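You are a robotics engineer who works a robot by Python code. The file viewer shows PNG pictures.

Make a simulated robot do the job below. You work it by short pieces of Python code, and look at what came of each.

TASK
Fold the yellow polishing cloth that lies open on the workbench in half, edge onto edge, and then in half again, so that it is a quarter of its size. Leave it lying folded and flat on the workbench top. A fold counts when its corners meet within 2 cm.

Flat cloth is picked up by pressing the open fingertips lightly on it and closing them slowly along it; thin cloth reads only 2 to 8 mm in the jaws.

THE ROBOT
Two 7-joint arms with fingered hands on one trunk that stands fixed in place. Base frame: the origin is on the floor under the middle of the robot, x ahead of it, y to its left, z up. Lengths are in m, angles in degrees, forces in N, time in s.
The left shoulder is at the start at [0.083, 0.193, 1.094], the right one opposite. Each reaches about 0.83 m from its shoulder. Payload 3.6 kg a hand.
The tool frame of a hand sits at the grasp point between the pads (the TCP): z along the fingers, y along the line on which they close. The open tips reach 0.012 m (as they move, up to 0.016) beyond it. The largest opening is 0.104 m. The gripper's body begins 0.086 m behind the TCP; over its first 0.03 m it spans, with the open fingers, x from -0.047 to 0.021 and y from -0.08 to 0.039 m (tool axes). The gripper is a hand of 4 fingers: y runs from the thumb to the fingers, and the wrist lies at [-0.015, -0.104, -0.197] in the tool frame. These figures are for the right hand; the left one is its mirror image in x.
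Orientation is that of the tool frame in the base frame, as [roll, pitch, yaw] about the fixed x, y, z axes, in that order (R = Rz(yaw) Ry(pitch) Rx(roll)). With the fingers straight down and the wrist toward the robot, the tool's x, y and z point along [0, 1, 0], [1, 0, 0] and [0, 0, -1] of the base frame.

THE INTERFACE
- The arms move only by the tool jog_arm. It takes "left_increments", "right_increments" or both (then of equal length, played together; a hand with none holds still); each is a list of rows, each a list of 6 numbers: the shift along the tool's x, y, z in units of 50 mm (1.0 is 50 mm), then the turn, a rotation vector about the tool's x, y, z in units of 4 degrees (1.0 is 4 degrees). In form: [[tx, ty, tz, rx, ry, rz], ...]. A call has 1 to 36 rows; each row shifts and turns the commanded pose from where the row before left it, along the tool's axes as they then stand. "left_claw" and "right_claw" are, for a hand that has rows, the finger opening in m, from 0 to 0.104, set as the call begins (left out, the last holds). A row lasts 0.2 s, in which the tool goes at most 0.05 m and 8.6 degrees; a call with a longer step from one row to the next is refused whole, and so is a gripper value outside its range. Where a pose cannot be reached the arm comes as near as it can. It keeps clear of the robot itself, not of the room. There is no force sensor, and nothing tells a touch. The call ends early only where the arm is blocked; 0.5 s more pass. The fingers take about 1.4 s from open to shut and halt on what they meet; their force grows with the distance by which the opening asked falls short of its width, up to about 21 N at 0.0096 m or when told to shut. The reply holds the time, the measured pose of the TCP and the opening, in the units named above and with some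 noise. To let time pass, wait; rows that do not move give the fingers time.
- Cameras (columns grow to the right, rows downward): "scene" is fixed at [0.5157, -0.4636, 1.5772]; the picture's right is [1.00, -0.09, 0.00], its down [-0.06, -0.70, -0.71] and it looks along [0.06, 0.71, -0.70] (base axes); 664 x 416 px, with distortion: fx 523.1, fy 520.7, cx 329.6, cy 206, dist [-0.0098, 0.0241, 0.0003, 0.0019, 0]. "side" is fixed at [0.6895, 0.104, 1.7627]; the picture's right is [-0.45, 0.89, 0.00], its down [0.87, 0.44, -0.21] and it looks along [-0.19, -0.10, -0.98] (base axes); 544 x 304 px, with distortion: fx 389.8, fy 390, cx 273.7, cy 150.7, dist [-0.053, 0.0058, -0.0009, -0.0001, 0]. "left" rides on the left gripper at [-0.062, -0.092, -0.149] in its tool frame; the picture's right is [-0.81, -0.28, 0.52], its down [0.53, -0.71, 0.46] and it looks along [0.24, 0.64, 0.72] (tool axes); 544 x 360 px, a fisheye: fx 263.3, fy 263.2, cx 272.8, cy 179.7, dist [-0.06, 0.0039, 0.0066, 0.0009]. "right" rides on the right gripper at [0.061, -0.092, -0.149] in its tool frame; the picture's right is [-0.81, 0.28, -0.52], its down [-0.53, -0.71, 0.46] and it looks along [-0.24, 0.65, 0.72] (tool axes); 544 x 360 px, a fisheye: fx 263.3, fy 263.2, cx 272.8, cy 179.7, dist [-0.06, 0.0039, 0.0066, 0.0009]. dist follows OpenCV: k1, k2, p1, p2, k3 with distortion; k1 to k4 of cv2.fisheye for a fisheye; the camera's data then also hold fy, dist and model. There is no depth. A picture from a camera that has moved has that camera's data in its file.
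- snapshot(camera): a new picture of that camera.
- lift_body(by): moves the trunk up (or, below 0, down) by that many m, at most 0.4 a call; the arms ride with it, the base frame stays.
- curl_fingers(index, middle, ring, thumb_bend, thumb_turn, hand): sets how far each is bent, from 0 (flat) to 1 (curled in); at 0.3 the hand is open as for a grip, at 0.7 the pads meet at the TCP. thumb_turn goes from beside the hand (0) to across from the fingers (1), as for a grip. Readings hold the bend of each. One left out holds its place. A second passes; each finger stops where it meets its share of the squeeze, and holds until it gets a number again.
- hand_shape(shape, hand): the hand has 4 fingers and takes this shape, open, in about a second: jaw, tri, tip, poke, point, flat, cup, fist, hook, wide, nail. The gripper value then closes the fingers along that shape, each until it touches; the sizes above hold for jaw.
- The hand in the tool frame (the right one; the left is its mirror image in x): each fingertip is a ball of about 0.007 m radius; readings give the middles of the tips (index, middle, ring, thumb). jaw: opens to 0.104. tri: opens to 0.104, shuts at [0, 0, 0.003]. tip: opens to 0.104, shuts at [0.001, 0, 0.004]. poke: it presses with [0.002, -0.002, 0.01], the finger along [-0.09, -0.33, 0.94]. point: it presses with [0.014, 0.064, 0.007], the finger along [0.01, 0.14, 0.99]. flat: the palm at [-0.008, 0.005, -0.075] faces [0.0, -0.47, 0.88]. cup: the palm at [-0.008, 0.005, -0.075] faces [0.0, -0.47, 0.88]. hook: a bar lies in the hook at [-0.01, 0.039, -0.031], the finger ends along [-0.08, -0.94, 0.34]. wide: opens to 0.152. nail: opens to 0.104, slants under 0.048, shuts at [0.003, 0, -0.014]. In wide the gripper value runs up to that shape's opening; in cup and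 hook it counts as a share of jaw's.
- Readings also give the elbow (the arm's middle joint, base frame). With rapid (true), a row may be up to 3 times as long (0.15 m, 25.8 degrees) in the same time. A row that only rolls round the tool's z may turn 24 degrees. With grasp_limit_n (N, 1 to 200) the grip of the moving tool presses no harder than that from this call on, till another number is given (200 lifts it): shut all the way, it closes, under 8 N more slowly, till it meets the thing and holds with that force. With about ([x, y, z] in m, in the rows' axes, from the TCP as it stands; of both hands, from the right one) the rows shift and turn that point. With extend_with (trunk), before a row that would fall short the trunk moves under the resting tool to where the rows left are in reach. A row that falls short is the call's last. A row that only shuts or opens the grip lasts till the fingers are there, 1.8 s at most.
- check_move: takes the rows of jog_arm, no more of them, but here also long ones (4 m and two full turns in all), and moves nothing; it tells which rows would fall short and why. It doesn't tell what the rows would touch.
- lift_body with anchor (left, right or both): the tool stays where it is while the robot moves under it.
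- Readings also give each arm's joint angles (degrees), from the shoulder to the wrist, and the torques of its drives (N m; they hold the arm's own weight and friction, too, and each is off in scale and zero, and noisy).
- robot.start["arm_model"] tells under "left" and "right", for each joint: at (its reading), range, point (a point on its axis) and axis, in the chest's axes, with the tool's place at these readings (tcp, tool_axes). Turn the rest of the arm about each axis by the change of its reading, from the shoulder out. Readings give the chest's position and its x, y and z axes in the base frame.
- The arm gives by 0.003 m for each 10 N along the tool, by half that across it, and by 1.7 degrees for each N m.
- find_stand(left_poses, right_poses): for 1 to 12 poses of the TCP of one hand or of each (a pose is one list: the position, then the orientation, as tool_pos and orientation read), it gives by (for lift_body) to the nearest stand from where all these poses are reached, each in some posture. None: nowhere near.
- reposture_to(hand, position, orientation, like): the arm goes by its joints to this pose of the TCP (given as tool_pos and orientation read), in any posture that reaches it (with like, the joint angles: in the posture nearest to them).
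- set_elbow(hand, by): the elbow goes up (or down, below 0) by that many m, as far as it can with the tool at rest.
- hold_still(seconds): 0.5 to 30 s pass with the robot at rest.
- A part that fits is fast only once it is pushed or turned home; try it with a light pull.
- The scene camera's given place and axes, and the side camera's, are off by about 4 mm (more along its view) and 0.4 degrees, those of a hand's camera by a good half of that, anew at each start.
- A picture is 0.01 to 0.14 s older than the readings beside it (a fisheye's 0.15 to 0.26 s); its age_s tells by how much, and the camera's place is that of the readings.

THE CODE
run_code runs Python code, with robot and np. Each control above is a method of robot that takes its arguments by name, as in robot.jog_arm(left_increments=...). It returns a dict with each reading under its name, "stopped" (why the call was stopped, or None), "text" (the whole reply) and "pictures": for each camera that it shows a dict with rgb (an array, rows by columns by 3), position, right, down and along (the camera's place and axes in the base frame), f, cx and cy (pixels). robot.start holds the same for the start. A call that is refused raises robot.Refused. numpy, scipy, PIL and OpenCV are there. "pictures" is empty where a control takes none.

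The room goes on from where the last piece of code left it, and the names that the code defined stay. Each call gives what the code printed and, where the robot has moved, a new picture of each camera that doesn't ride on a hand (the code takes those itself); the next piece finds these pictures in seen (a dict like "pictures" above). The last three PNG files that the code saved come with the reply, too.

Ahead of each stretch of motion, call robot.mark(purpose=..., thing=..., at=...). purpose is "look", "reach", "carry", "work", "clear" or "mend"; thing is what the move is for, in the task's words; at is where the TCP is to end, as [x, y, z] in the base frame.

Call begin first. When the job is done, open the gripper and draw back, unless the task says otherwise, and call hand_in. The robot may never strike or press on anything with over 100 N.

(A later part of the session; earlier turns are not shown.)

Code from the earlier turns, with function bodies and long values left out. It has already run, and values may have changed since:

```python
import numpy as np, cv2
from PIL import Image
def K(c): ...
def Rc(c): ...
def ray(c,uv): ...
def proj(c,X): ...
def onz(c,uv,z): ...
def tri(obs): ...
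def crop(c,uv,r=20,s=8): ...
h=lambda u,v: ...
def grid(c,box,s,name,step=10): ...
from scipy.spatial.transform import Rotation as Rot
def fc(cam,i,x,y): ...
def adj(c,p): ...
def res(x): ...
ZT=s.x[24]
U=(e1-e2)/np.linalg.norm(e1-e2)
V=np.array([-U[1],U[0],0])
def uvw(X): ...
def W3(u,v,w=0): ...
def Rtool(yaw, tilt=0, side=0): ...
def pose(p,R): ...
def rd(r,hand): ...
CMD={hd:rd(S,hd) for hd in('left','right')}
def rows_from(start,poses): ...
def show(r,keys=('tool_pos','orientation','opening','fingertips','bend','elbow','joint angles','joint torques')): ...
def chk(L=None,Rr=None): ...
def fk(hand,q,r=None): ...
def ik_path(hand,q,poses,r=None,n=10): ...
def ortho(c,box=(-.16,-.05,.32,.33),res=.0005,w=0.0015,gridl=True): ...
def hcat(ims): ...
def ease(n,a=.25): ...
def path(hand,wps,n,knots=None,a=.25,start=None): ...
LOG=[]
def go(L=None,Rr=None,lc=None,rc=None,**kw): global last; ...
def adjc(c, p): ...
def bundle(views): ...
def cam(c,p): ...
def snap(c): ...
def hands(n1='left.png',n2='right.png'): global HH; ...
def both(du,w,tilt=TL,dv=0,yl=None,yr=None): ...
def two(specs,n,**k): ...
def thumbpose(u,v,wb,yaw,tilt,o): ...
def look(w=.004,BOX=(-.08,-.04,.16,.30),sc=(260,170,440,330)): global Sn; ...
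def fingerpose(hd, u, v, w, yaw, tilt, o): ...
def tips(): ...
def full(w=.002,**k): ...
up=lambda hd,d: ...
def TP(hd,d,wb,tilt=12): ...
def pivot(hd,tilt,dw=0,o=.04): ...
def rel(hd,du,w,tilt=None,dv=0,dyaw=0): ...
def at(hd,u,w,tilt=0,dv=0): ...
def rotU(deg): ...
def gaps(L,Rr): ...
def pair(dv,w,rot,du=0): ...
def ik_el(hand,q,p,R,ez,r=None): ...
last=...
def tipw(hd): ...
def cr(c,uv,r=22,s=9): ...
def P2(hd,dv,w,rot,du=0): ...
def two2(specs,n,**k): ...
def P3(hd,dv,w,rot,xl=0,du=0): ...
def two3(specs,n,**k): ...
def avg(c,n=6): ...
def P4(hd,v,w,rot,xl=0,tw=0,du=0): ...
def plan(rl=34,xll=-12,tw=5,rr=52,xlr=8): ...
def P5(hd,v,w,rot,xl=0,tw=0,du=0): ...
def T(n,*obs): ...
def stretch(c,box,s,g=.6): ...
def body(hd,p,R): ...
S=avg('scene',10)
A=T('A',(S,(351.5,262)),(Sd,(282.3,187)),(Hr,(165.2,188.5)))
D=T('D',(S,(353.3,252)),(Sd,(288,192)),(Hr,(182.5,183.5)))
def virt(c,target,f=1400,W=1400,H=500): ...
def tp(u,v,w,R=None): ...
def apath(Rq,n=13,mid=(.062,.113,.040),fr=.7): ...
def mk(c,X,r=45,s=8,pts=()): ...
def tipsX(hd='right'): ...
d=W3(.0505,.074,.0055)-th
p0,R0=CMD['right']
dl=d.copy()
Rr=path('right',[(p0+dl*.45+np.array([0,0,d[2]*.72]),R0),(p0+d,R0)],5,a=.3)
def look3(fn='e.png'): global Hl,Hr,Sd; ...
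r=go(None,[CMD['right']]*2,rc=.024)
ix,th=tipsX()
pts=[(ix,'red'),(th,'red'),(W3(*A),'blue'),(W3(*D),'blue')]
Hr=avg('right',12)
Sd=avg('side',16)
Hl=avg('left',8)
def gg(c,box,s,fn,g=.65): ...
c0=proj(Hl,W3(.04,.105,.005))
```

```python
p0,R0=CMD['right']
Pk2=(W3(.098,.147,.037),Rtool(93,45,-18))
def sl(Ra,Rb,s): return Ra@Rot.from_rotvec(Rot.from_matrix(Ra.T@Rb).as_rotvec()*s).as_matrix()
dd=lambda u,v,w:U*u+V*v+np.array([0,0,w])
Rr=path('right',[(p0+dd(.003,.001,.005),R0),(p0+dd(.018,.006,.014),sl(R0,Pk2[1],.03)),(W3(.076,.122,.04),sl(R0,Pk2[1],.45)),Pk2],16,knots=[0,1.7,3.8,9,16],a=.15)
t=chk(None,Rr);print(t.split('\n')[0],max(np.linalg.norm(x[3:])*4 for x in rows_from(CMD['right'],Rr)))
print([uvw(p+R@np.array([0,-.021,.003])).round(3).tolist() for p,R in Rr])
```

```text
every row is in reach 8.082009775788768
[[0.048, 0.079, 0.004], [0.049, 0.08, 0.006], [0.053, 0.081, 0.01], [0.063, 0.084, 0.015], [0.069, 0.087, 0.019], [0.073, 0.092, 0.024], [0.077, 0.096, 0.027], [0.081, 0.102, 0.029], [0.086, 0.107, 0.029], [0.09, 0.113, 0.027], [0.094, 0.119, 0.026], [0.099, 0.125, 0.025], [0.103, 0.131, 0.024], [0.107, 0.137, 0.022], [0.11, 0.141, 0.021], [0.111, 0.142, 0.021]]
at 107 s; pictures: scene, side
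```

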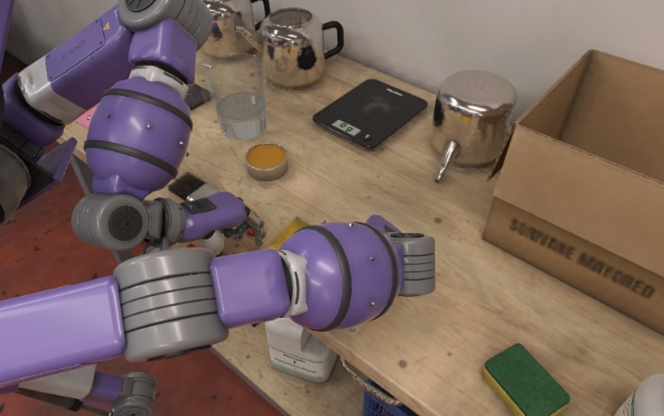

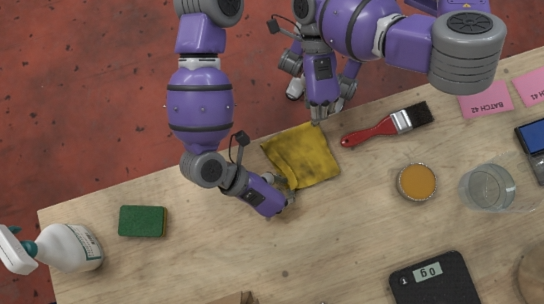

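```python
Rr=[(p0+dd(.001,0,.004),R0),(p0+dd(.006,.002,.008),R0)]
Rr+=path('right',[(p0+dd(.020,.006,.015),sl(R0,Pk2[1],.04)),(W3(.076,.122,.04),sl(R0,Pk2[1],.45)),Pk2],14,knots=[0,1.7,7,14],a=.15,start=Rr[-1])
t=chk(None,Rr);print(t.split('\n')[0],max(np.linalg.norm(x[3:])*4 for x in rows_from(CMD['right'],Rr)))
assert t.startswith('every')
robot.mark(purpose='look',thing='corners of the yellow polishing cloth',at=Pk2[0].tolist())
r=go(None,Rr,rc=.03)
show(r,keys=('opening','joint angles'))
def lowlook():
    global Hr,Hl,S,Sd
    Hr=avg('right',8);Hl=avg('left',4);S=avg('scene',8);Sd=avg('side',10)
    c0=proj(Hr,W3(.045,.10,.005))
    gg(Hr,(int(c0[0])-45,int(c0[1])-30,int(c0[0])+35,int(c0[1])+25),14,'a.png')
    virt(Hr,W3(.045,.04,.008)).save('b.png')
    hcat([ortho(c,(-.10,-.04,.09,.14),res=.00025,w=.005) for c in(Sd,S)]).save('c.png')
lowlook()
```

```text
every row is in reach 7.4543003414781195
t 110.3 stopped None chest [0.0618, 0.0005, 1.1265]
  left opening 0.0285
  left joint angles [153.2, 12.2, -113.5, 134.3, 75.5, -105.4, 156.1]
  left uvw [-0.0535 -0.0238  0.0653] err [ 0.0005 -0.0002  0.0023] [-0.028   0.3222  0.0496]
  right opening 0.0313
  right joint angles [117.9, 8.1, -116.4, 32.0, -159.4, -67.7, -123.9]
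  right uvw [0.0979 0.1476 0.0388] err [0.0004 0.0005 0.0018] [ 0.2946 -0.1858 -0.3068]
at 110 s; pictures: scene, side, a.png, b.png, c.png
```

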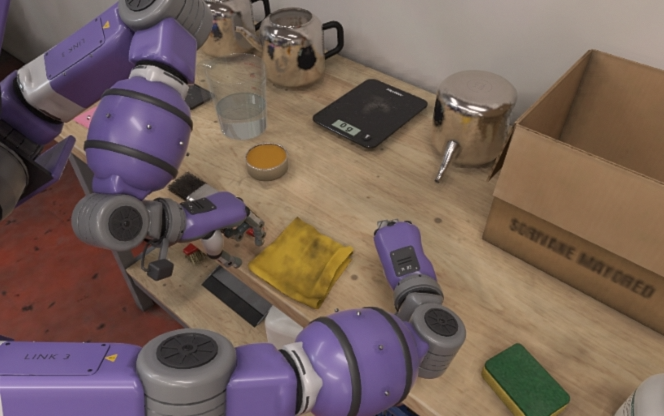

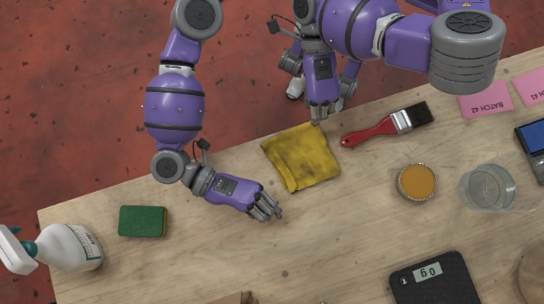

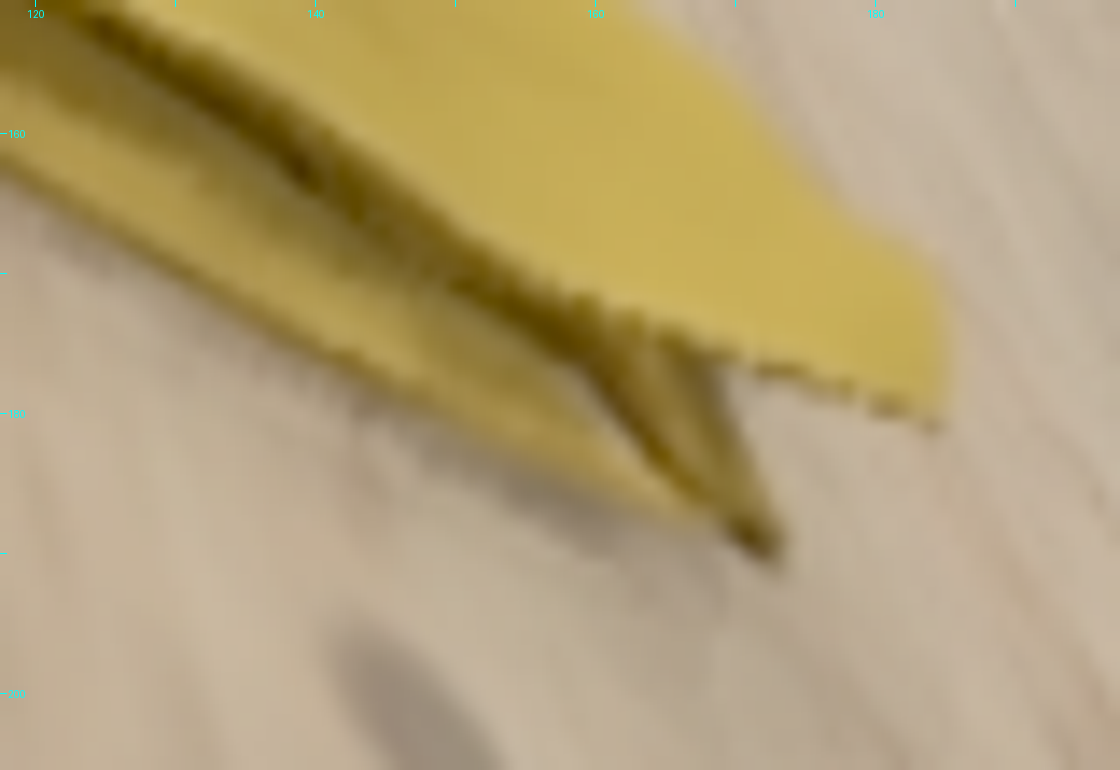

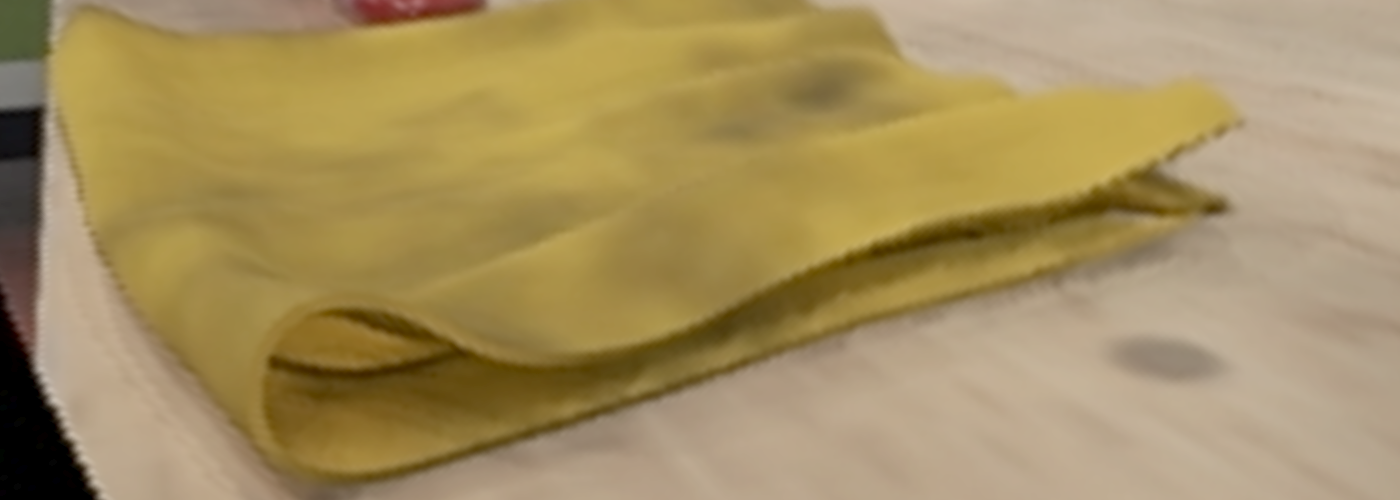

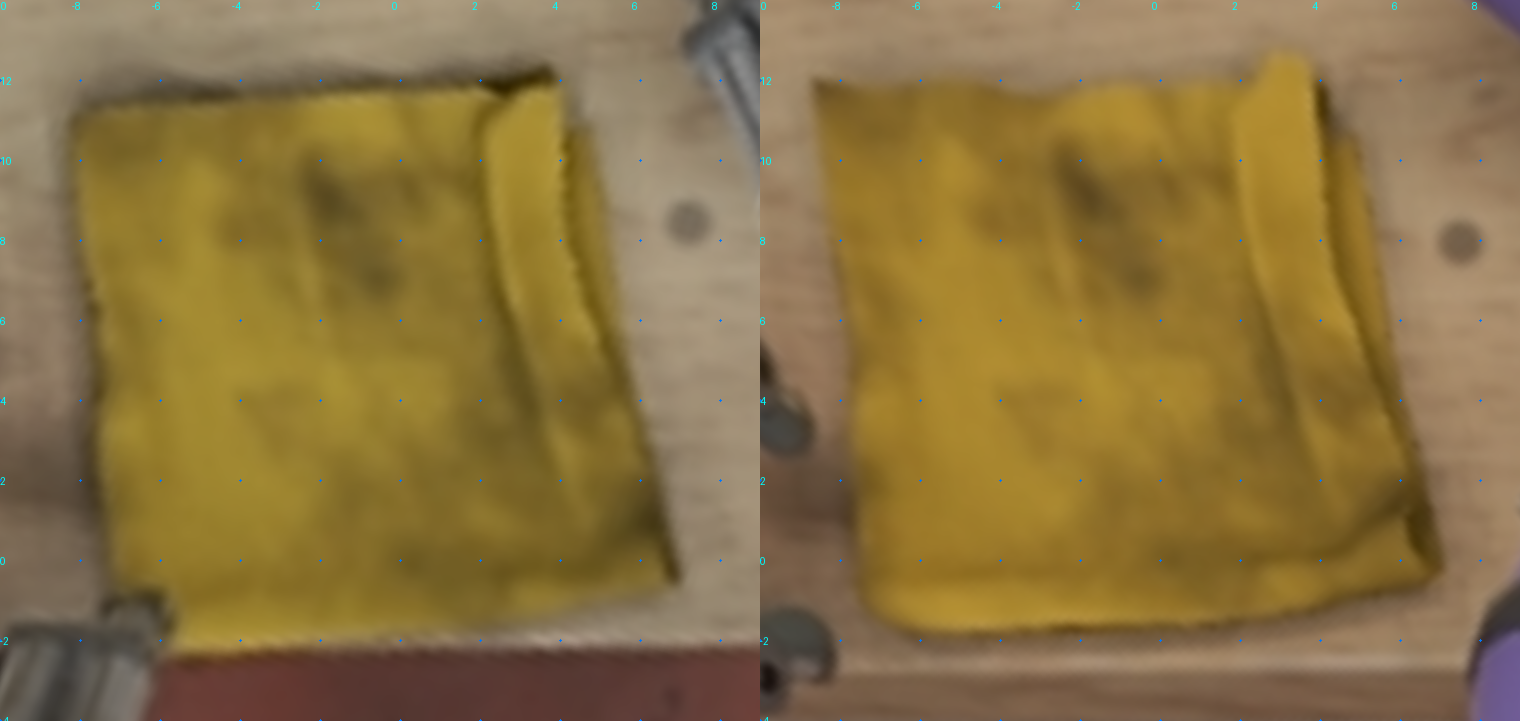

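```python
gg(S,(335,238,362,272),28,'a.png',.8);gg(Sd,(277,178,300,200),40,'b.png',.8)
hcat([Image.open('a.png'),Image.open('b.png')]).save('c.png')
```

```text
at 110 s; pictures: a.png, b.png, c.png
```

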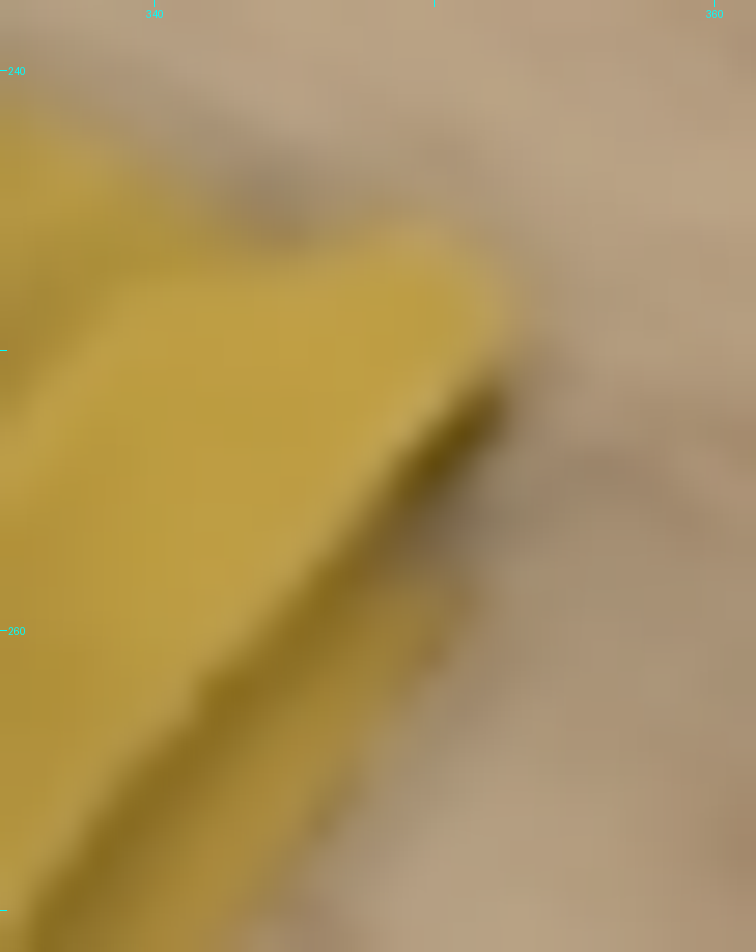

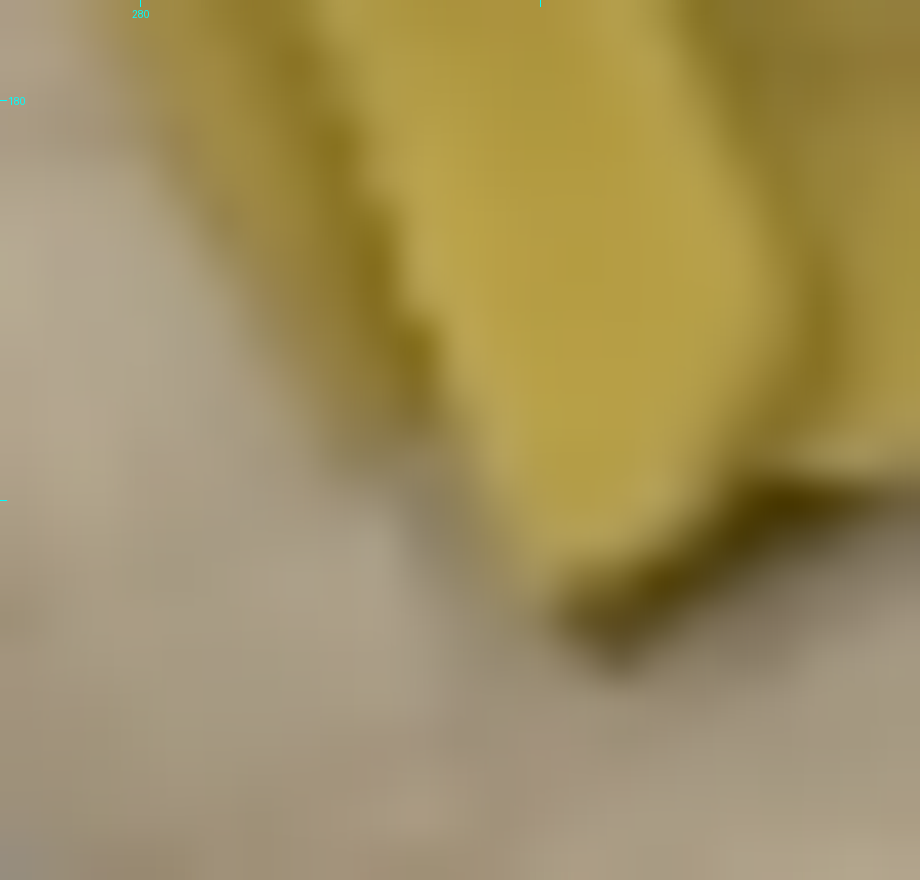

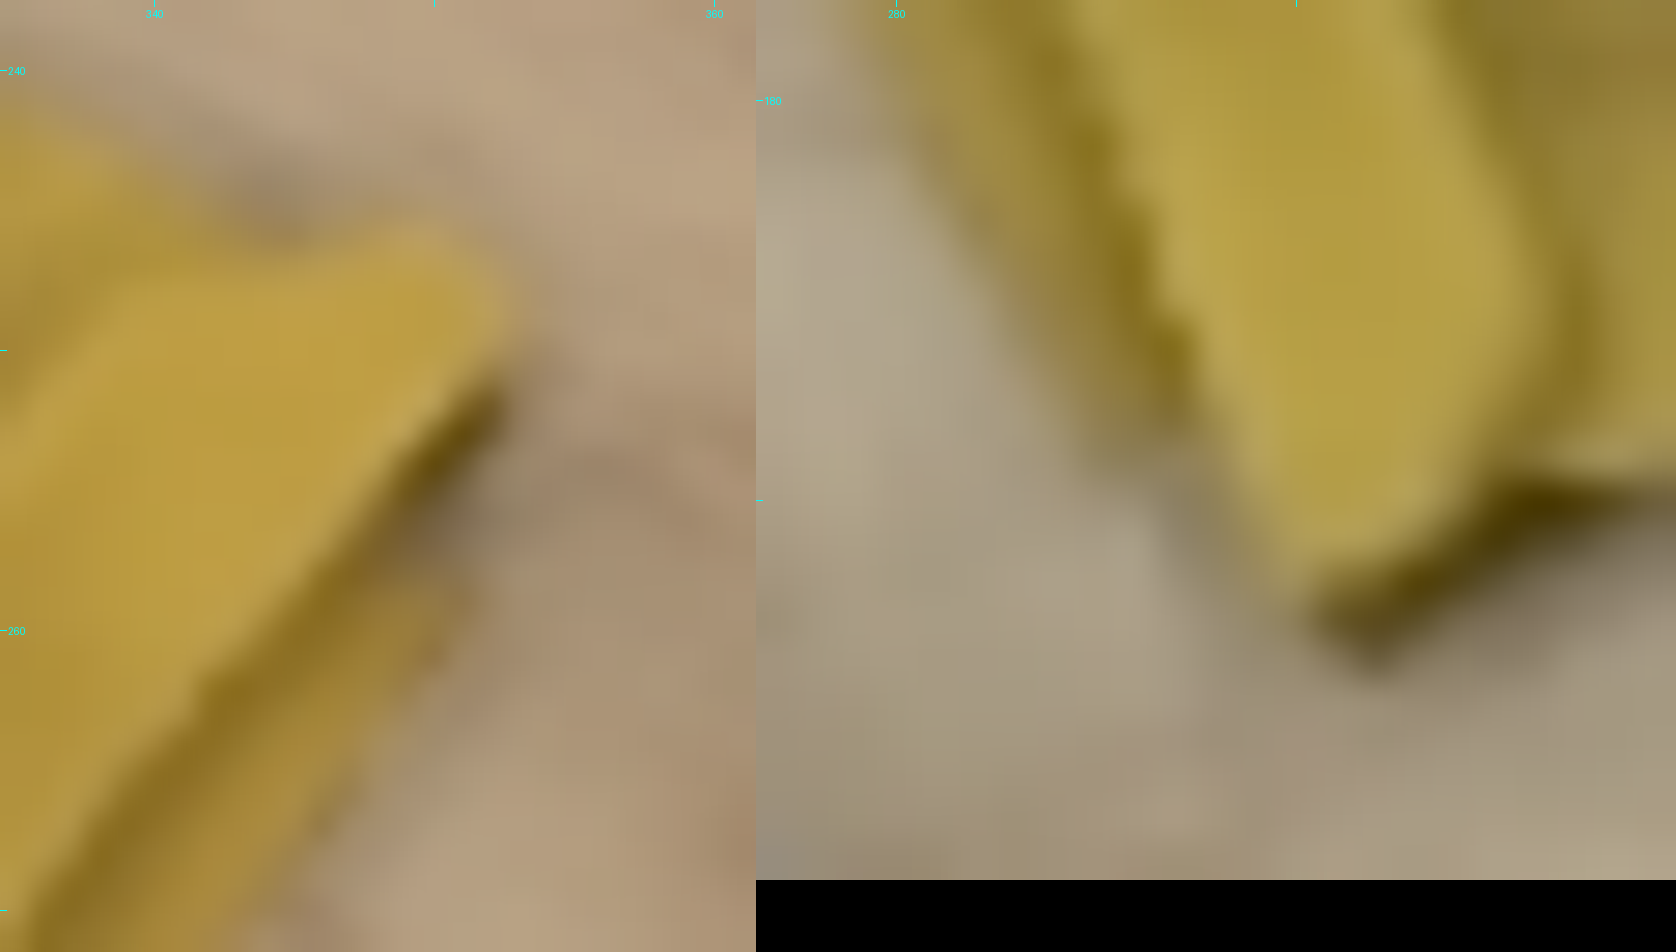

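```python
A=T('A',(S,(351.5,258.3)),(Sd,(285.2,189.4)),(Hr,(168.8,188.3)))
D=T('D',(S,(353.0,248.6)),(Sd,(289.9,192.4)),(Hr,(184.7,181.2)))
B=T('B',(S,(353.0,252.2)),(Sd,(291.9,194.3)),(Hr,(172.7,190.7)))
C=T('C',(S,(352.5,251.5)),(Sd,(291.9,194.0)),(Hr,(173.6,188.5)))
import itertools
def gapsC(**k):
    for a,b in itertools.combinations(k,2):
        d=k[a]-k[b];print(a,b,(d*100).round(2),'xy %.2f  3d %.2f'%(np.linalg.norm(d[:2])*100,np.linalg.norm(d)*100))
gapsC(A=A,B=B,C=C,D=D)
```

```text
A [0.0468 0.1082 0.0033] [[-0.1, -0.1], [0.1, -0.3], [0.5, 1.1]]
D [0.0403 0.1192 0.013 ] [[-0.4, -0.0], [-0.1, 0.0], [0.4, 0.6]]
B [ 0.0368  0.123  -0.0011] [[-0.9, -0.5], [-0.3, -0.1], [0.5, 1.7]]
C [0.0364 0.1223 0.0007] [[-0.7, -0.4], [-0.2, -0.2], [0.7, 1.7]]
A B [ 1.   -1.48  0.45] xy 1.79  3d 1.84
A C [ 1.04 -1.42  0.27] xy 1.76  3d 1.78
A D [ 0.65 -1.1  -0.97] xy 1.28  3d 1.60
B C [ 0.04  0.06 -0.18] xy 0.07  3d 0.20
B D [-0.36  0.38 -1.41] xy 0.52  3d 1.51
C D [-0.39  0.32 -1.23] xy 0.50  3d 1.33
at 110 s; pictures: none, as the robot has not moved
```

```python
PkL=(W3(-.085,.16,.05),Rtool(-10,42,12))
print(body('left',*PkL))
L=path('left',[(W3(-.078,.07,.072),sl(CMD['left'][1],PkL[1],.55)),PkL],13,a=.3)
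print(chk(L,None),max(np.linalg.norm(x[3:])*4 for x in rows_from(CMD['left'],L)))
o=ik_path('left',last['left_joint angles'],L,last,n=2)
for x in o[::3]: print(x[0].round(),'elbow',x[1].round(3),uvw(x[1]).round(3),'wrist',uvw(x[2]).round(3),round(x[3],4))
print(uvw(np.array([.40,.48,1.04])))
for p,R in L[::3]: print(body('left',p,R))
```

```text
{'cam': [-0.182, 0.006, 0.085], 'wrist': [-0.255, 0.039, 0.128], 'thumb': [-0.099, 0.155, 0.033], 'knuckle': [-0.131, 0.123, 0.054], 'index': [-0.066, 0.167, 0.061]}
left hand would fall short: row 5, 6, 7, 8, 9, 10, 11, 12 (row 5: joint 4 at its end (1 is at the shoulder); short by 0.016 m and 5.0 degrees; another posture of the arm reaches the last pose; with extend_with the robot looks for a place from which the rows are in reach)
left fingertips at the last pose, as now bent (base frame): [[0.554, 0.212, 0.965], [0.502, 0.226, 0.987], [0.497, 0.242, 0.994], [0.521, 0.224, 0.936]] 6.555194455728075
[ 153.   12. -114.  135.   74. -105.  156.] elbow [0.349 0.234 1.269] [-0.227  0.041  0.367] wrist [-0.105 -0.176  0.218] 0.0
[ 158.   19. -123.  144.   57. -102.  148.] elbow [0.333 0.274 1.28 ] [-0.267  0.058  0.378] wrist [-0.148 -0.141  0.204] 0.0
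[ 168.   24. -147.  144.   32.  -84.  139.] elbow [0.299 0.303 1.31 ] [-0.312  0.054  0.408] wrist [-0.176 -0.069  0.183] 0.0186
[ 156.   61. -147.  143.   -7.  -71.  106.] elbow [0.23  0.458 1.189] [-0.47   0.114  0.286] wrist [-0.243  0.004  0.144] 0.0
[ 153.   68. -147.  138.  -17.  -58.  102.] elbow [0.203 0.477 1.164] [-0.503  0.108  0.262] wrist [-0.256  0.038  0.128] 0.0
[-0.3658  0.2502  0.1378]
{'cam': [-0.023, -0.161, 0.182], 'wrist': [-0.105, -0.175, 0.218], 'thumb': [-0.057, -0.041, 0.054], 'knuckle': [-0.062, -0.072, 0.093], 'index': [-0.049, 0.001, 0.067]}
{'cam': [-0.065, -0.138, 0.169], 'wrist': [-0.148, -0.141, 0.204], 'thumb': [-0.073, 0.001, 0.058], 'knuckle': [-0.084, -0.033, 0.093], 'index': [-0.057, 0.038, 0.076]}
{'cam': [-0.121, -0.088, 0.142], 'wrist': [-0.203, -0.074, 0.179], 'thumb': [-0.089, 0.065, 0.057], 'knuckle': [-0.11, 0.03, 0.085], 'index': [-0.064, 0.093, 0.08]}
{'cam': [-0.167, -0.024, 0.104], 'wrist': [-0.243, 0.004, 0.145], 'thumb': [-0.097, 0.128, 0.043], 'knuckle': [-0.126, 0.095, 0.066], 'index': [-0.066, 0.145, 0.07]}
{'cam': [-0.182, 0.006, 0.085], 'wrist': [-0.255, 0.039, 0.128], 'thumb': [-0.099, 0.155, 0.033], 'knuckle': [-0.131, 0.123, 0.054], 'index': [-0.066, 0.167, 0.061]}
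at 110 s; pictures: scene, side
```

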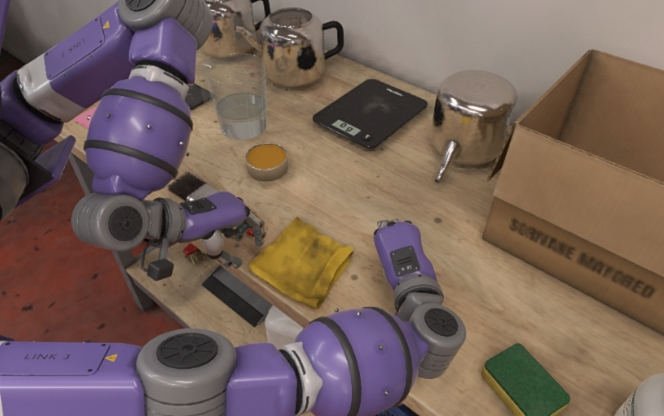

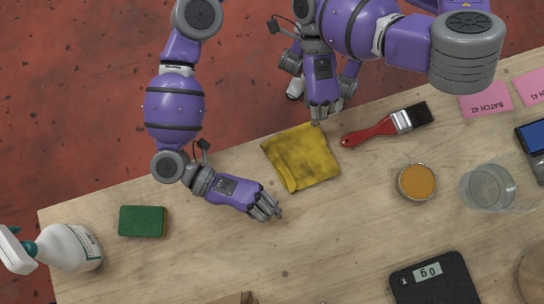

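```python
for fin,mid,fr in[((-.075,.185,.05,-15,38,12),(-.062,.11,.072),.35),((-.075,.195,.05,-15,38,12),(-.06,.12,.072),.35),((-.07,.19,.048,-20,38,12),(-.058,.12,.07),.33)]:
    PkL=(W3(*fin[:3]),Rtool(*fin[3:]))
    L=path('left',[(W3(*mid),sl(CMD['left'][1],PkL[1],fr)),PkL],15,knots=[0,1,2],a=.3)
    print(body('left',*PkL))
    print(chk(L,None).split('\n')[0],max(np.linalg.norm(x[3:])*4 for x in rows_from(CMD['left'],L)))
    o=ik_path('left',last['left_joint angles'],L,last,n=2)
    for x in o[2::4]: print(' ',x[0].round(),'elbow',uvw(x[1]).round(3),'wrist',uvw(x[2]).round(3),round(x[3],4))
```

```text
{'cam': [-0.181, 0.04, 0.097], 'wrist': [-0.249, 0.079, 0.142], 'thumb': [-0.09, 0.18, 0.034], 'knuckle': [-0.123, 0.152, 0.058], 'index': [-0.055, 0.191, 0.06]}
every row is in reach 7.454973716901475
  [ 155.   17. -117.  136.   69. -103.  150.] elbow [-0.252  0.055  0.369] wrist [-0.109 -0.147  0.219] 0.0
  [ 160.   34. -133.  138.   42.  -88.  131.] elbow [-0.344  0.09   0.366] wrist [-0.151 -0.054  0.205] 0.0
  [ 161.   56. -147.  136.    6.  -64.  109.] elbow [-0.453  0.11   0.313] wrist [-0.216  0.033  0.167] 0.0
  [ 157.   69. -147.  131.  -11.  -44.   99.] elbow [-0.508  0.105  0.268] wrist [-0.249  0.079  0.142] 0.0
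{'cam': [-0.181, 0.05, 0.097], 'wrist': [-0.249, 0.089, 0.142], 'thumb': [-0.09, 0.19, 0.034], 'knuckle': [-0.123, 0.162, 0.058], 'index': [-0.055, 0.201, 0.06]}
every row is in reach 7.454973716901475
  [ 155.   18. -118.  135.   69. -102.  150.] elbow [-0.254  0.057  0.369] wrist [-0.109 -0.144  0.219] 0.0
  [ 160.   35. -134.  137.   41.  -87.  129.] elbow [-0.349  0.092  0.364] wrist [-0.149 -0.045  0.205] 0.0
  [ 161.   57. -147.  134.    6.  -62.  108.] elbow [-0.457  0.11   0.311] wrist [-0.215  0.044  0.167] 0.0
  [ 158.   69. -147.  129.  -11.  -42.   99.] elbow [-0.509  0.104  0.268] wrist [-0.249  0.089  0.142] 0.0
{'cam': [-0.188, 0.055, 0.095], 'wrist': [-0.252, 0.1, 0.14], 'thumb': [-0.085, 0.186, 0.032], 'knuckle': [-0.12, 0.161, 0.056], 'index': [-0.05, 0.194, 0.058]}
every row is in reach 8.32442564482579
  [ 155.   18. -118.  135.   69. -102.  150.] elbow [-0.254  0.057  0.368] wrist [-0.108 -0.143  0.219] 0.0
  [ 160.   36. -134.  137.   41.  -86.  129.] elbow [-0.35   0.094  0.362] wrist [-0.15  -0.043  0.204] 0.0
  [ 161.   58. -147.  134.    4.  -58.  108.] elbow [-0.463  0.11   0.306] wrist [-0.218  0.049  0.165] 0.0
  [ 157.   70. -147.  127.  -15.  -35.  100.] elbow [-0.514  0.103  0.264] wrist [-0.253  0.1    0.14 ] 0.0
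at 110 s; pictures: scene, side
```

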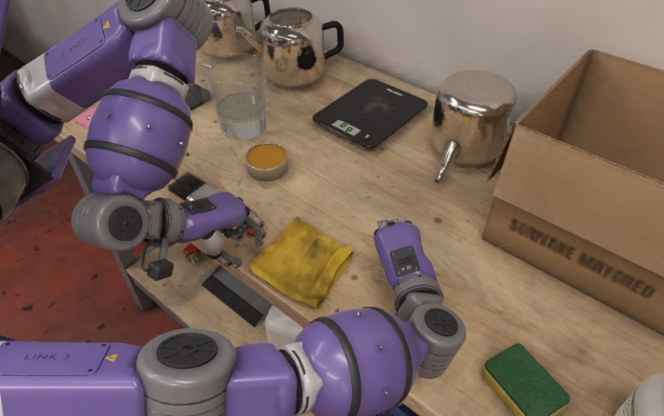

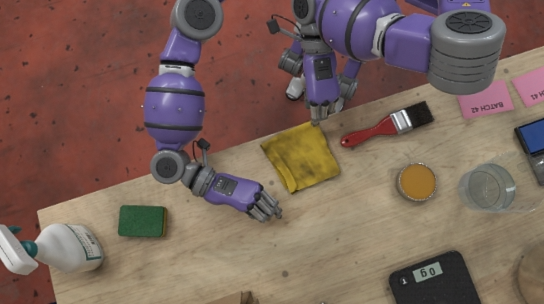

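```python
PkL=(W3(-.082,.188,.042),Rtool(-15,38,18))
L=path('left',[(W3(-.064,.115,.07),sl(CMD['left'][1],PkL[1],.35)),PkL],15,knots=[0,1,2],a=.3)
print(body('left',*PkL));t=chk(L,None);print(t.split('\n')[0],max(np.linalg.norm(x[3:])*4 for x in rows_from(CMD['left'],L)))
assert t.startswith('every')
robot.mark(purpose='look',thing='corners of the yellow polishing cloth',at=PkL[0].tolist())
r=go(L,None)
show(r,keys=('joint angles','elbow'))
Hl=avg('left',8);Sd=avg('side',8)
Image.fromarray(Hl['rgb']).resize((1088,720),Image.LANCZOS).save('a.png')
virt(Hl,W3(-.07,.06,.008),f=1000,H=600).save('b.png')
c0=proj(Hl,W3(-.078,.10,.008));print(c0)
gg(Hl,(int(c0[0])-45,int(c0[1])-40,int(c0[0])+45,int(c0[1])+40),12,'c.png')
```

```text
{'cam': [-0.185, 0.039, 0.081], 'wrist': [-0.251, 0.074, 0.133], 'thumb': [-0.098, 0.184, 0.027], 'knuckle': [-0.129, 0.154, 0.05], 'index': [-0.062, 0.193, 0.051]}
every row is in reach 7.7940118321850775
t 113.7 stopped None chest [0.0632, 0.0002, 1.1251]
  left joint angles [137.7, 75.3, -124.5, 131.7, -6.5, -44.8, 81.3]
  left elbow [0.1843, 0.4886, 1.1233]
  left uvw [-0.082   0.1895  0.044 ] err [0.0011 0.0011 0.002 ] [-0.1687  0.1435  0.1307]
  right joint angles [118.5, 8.5, -116.4, 32.9, -159.4, -67.2, -123.7]
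  right elbow [0.3911, -0.2142, 1.0836]
  right uvw [0.098  0.1478 0.0388] err [0.0006 0.0006 0.0018] [ 0.38    0.0189 -0.1764]
[405.5786 194.646 ]
at 114 s; pictures: scene, side, a.png, b.png, c.png
```

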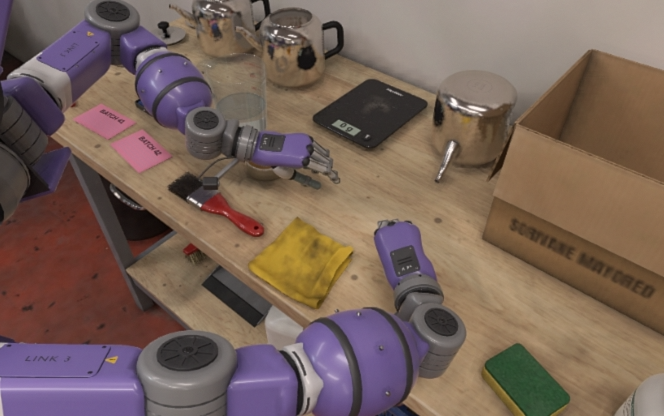

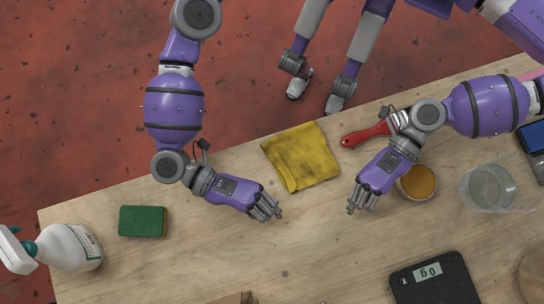

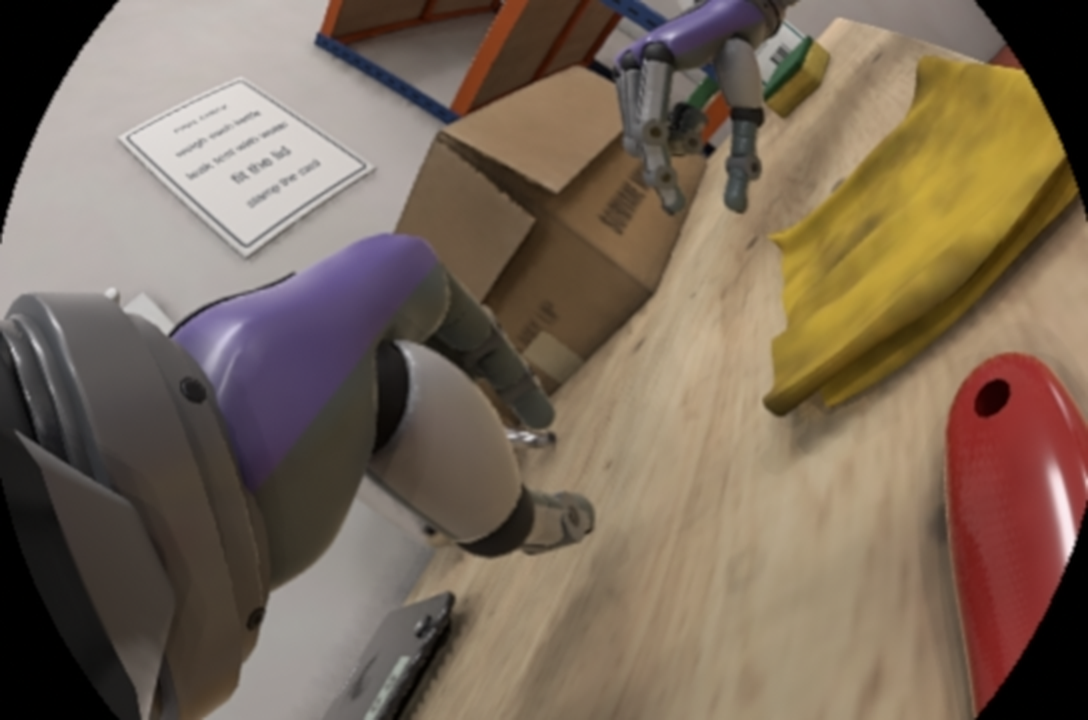

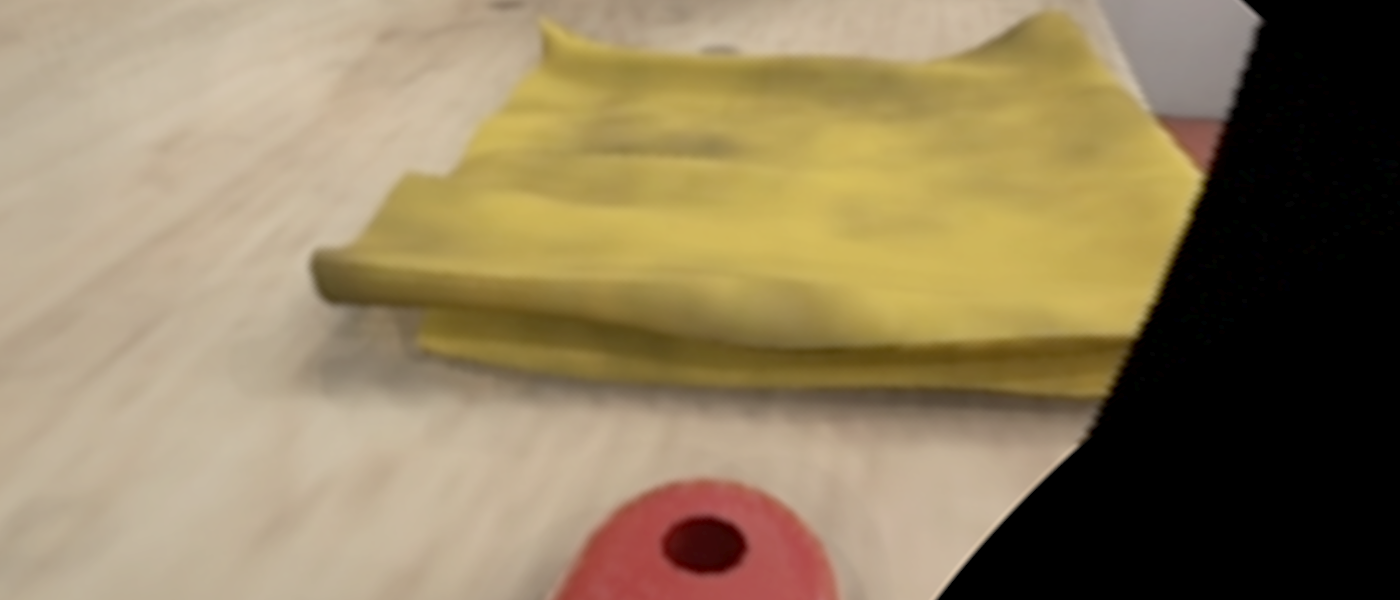

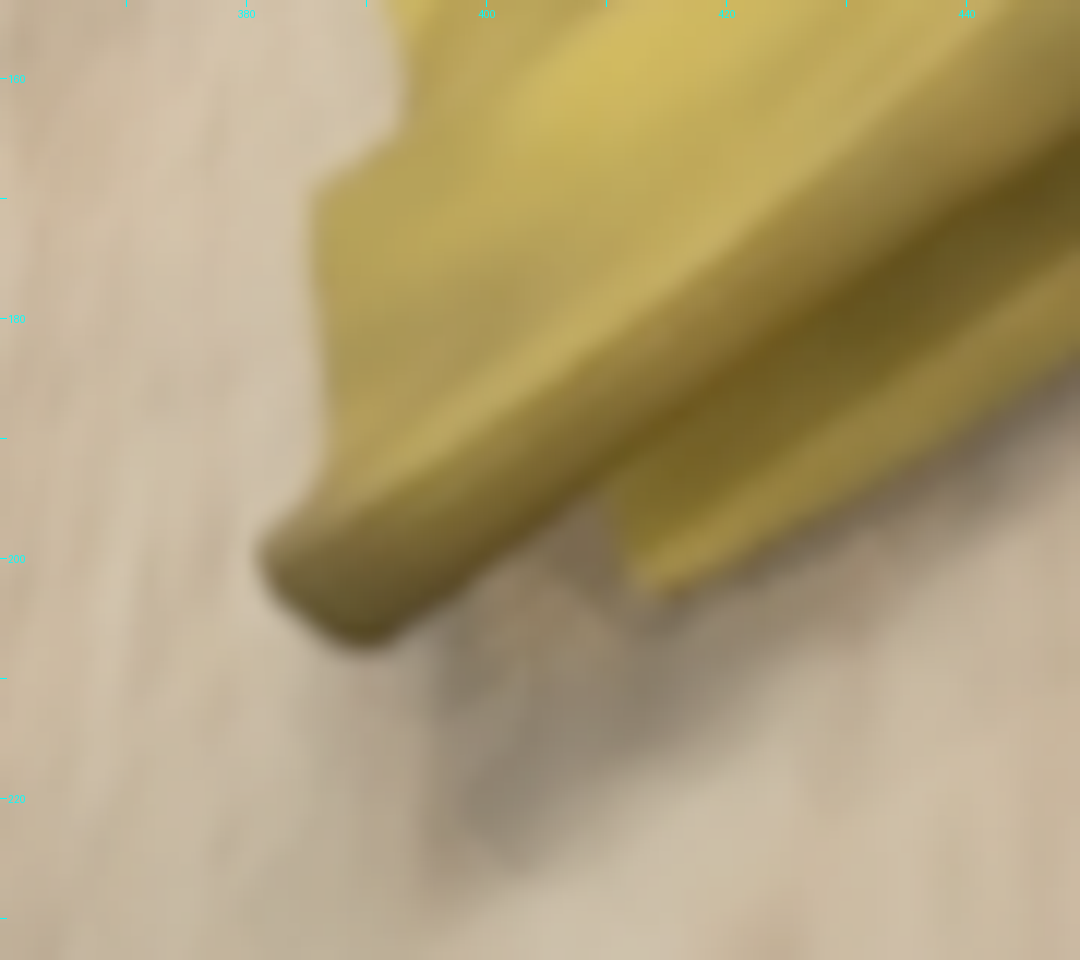

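```python
S=avg('scene',8)
for n,p in[('Ftop',(381,200)),('Fmid',(385.5,204.5)),('Fbot',(390,207.5)),('G',(413.3,203))]:
    print(n,[uvw(onz(Hl,np.array(p,float),ZT+w)).round(4).tolist() for w in(-.001,.001,.003,.006,.010,.013,.016)])
gg(Sd,(325,160,348,182),36,'a.png',.8);gg(S,(288,210,310,232),36,'b.png',.8)
hcat([Image.open('a.png'),Image.open('b.png')]).save('c.png')
for n,X in dict(D=D,B=B,A=A).items(): print(n,proj(Hl,W3(*X)))
T('knot',(S,(353.8,276.8)),(Sd,(271,182.4)));print(proj(Hl,W3(.0714,.0829,-.0014)))
hole=T('brush hole',(S,(255.7,227.3)),(Sd,(344.5,142.3)),(Hl,(496,199)))
```

```text
Ftop [[-0.0537, 0.131, -0.001], [-0.0569, 0.1287, 0.001], [-0.0601, 0.1264, 0.003], [-0.065, 0.123, 0.006], [-0.0714, 0.1185, 0.01], [-0.0762, 0.1151, 0.013], [-0.081, 0.1117, 0.016]]
Fmid [[-0.0616, 0.1257, -0.001], [-0.0647, 0.1235, 0.001], [-0.0677, 0.1214, 0.003], [-0.0722, 0.1182, 0.006], [-0.0783, 0.1139, 0.01], [-0.0828, 0.1107, 0.013], [-0.0873, 0.1075, 0.016]]
Fbot [[-0.0674, 0.121, -0.001], [-0.0703, 0.1189, 0.001], [-0.0732, 0.1169, 0.003], [-0.0775, 0.1139, 0.006], [-0.0833, 0.1098, 0.01], [-0.0876, 0.1068, 0.013], [-0.0919, 0.1037, 0.016]]
G [[-0.0765, 0.1012, -0.001], [-0.0791, 0.0997, 0.001], [-0.0818, 0.0981, 0.003], [-0.0858, 0.0958, 0.006], [-0.0911, 0.0927, 0.01], [-0.0951, 0.0904, 0.013], [-0.0991, 0.088, 0.016]]
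D [385.2357 116.4778]
B [392.8488 130.3897]
A [399.8116 113.3466]
knot [ 0.0719  0.0834 -0.0013] [[0.0, 0.0], [0.0, -0.0]]
[418.1499  91.6271]
brush hole [-0.1167  0.0503  0.0098] [[0.9, 1.1], [1.1, -0.6], [-1.8, -2.1]]
at 114 s; pictures: a.png, b.png, c.png
```

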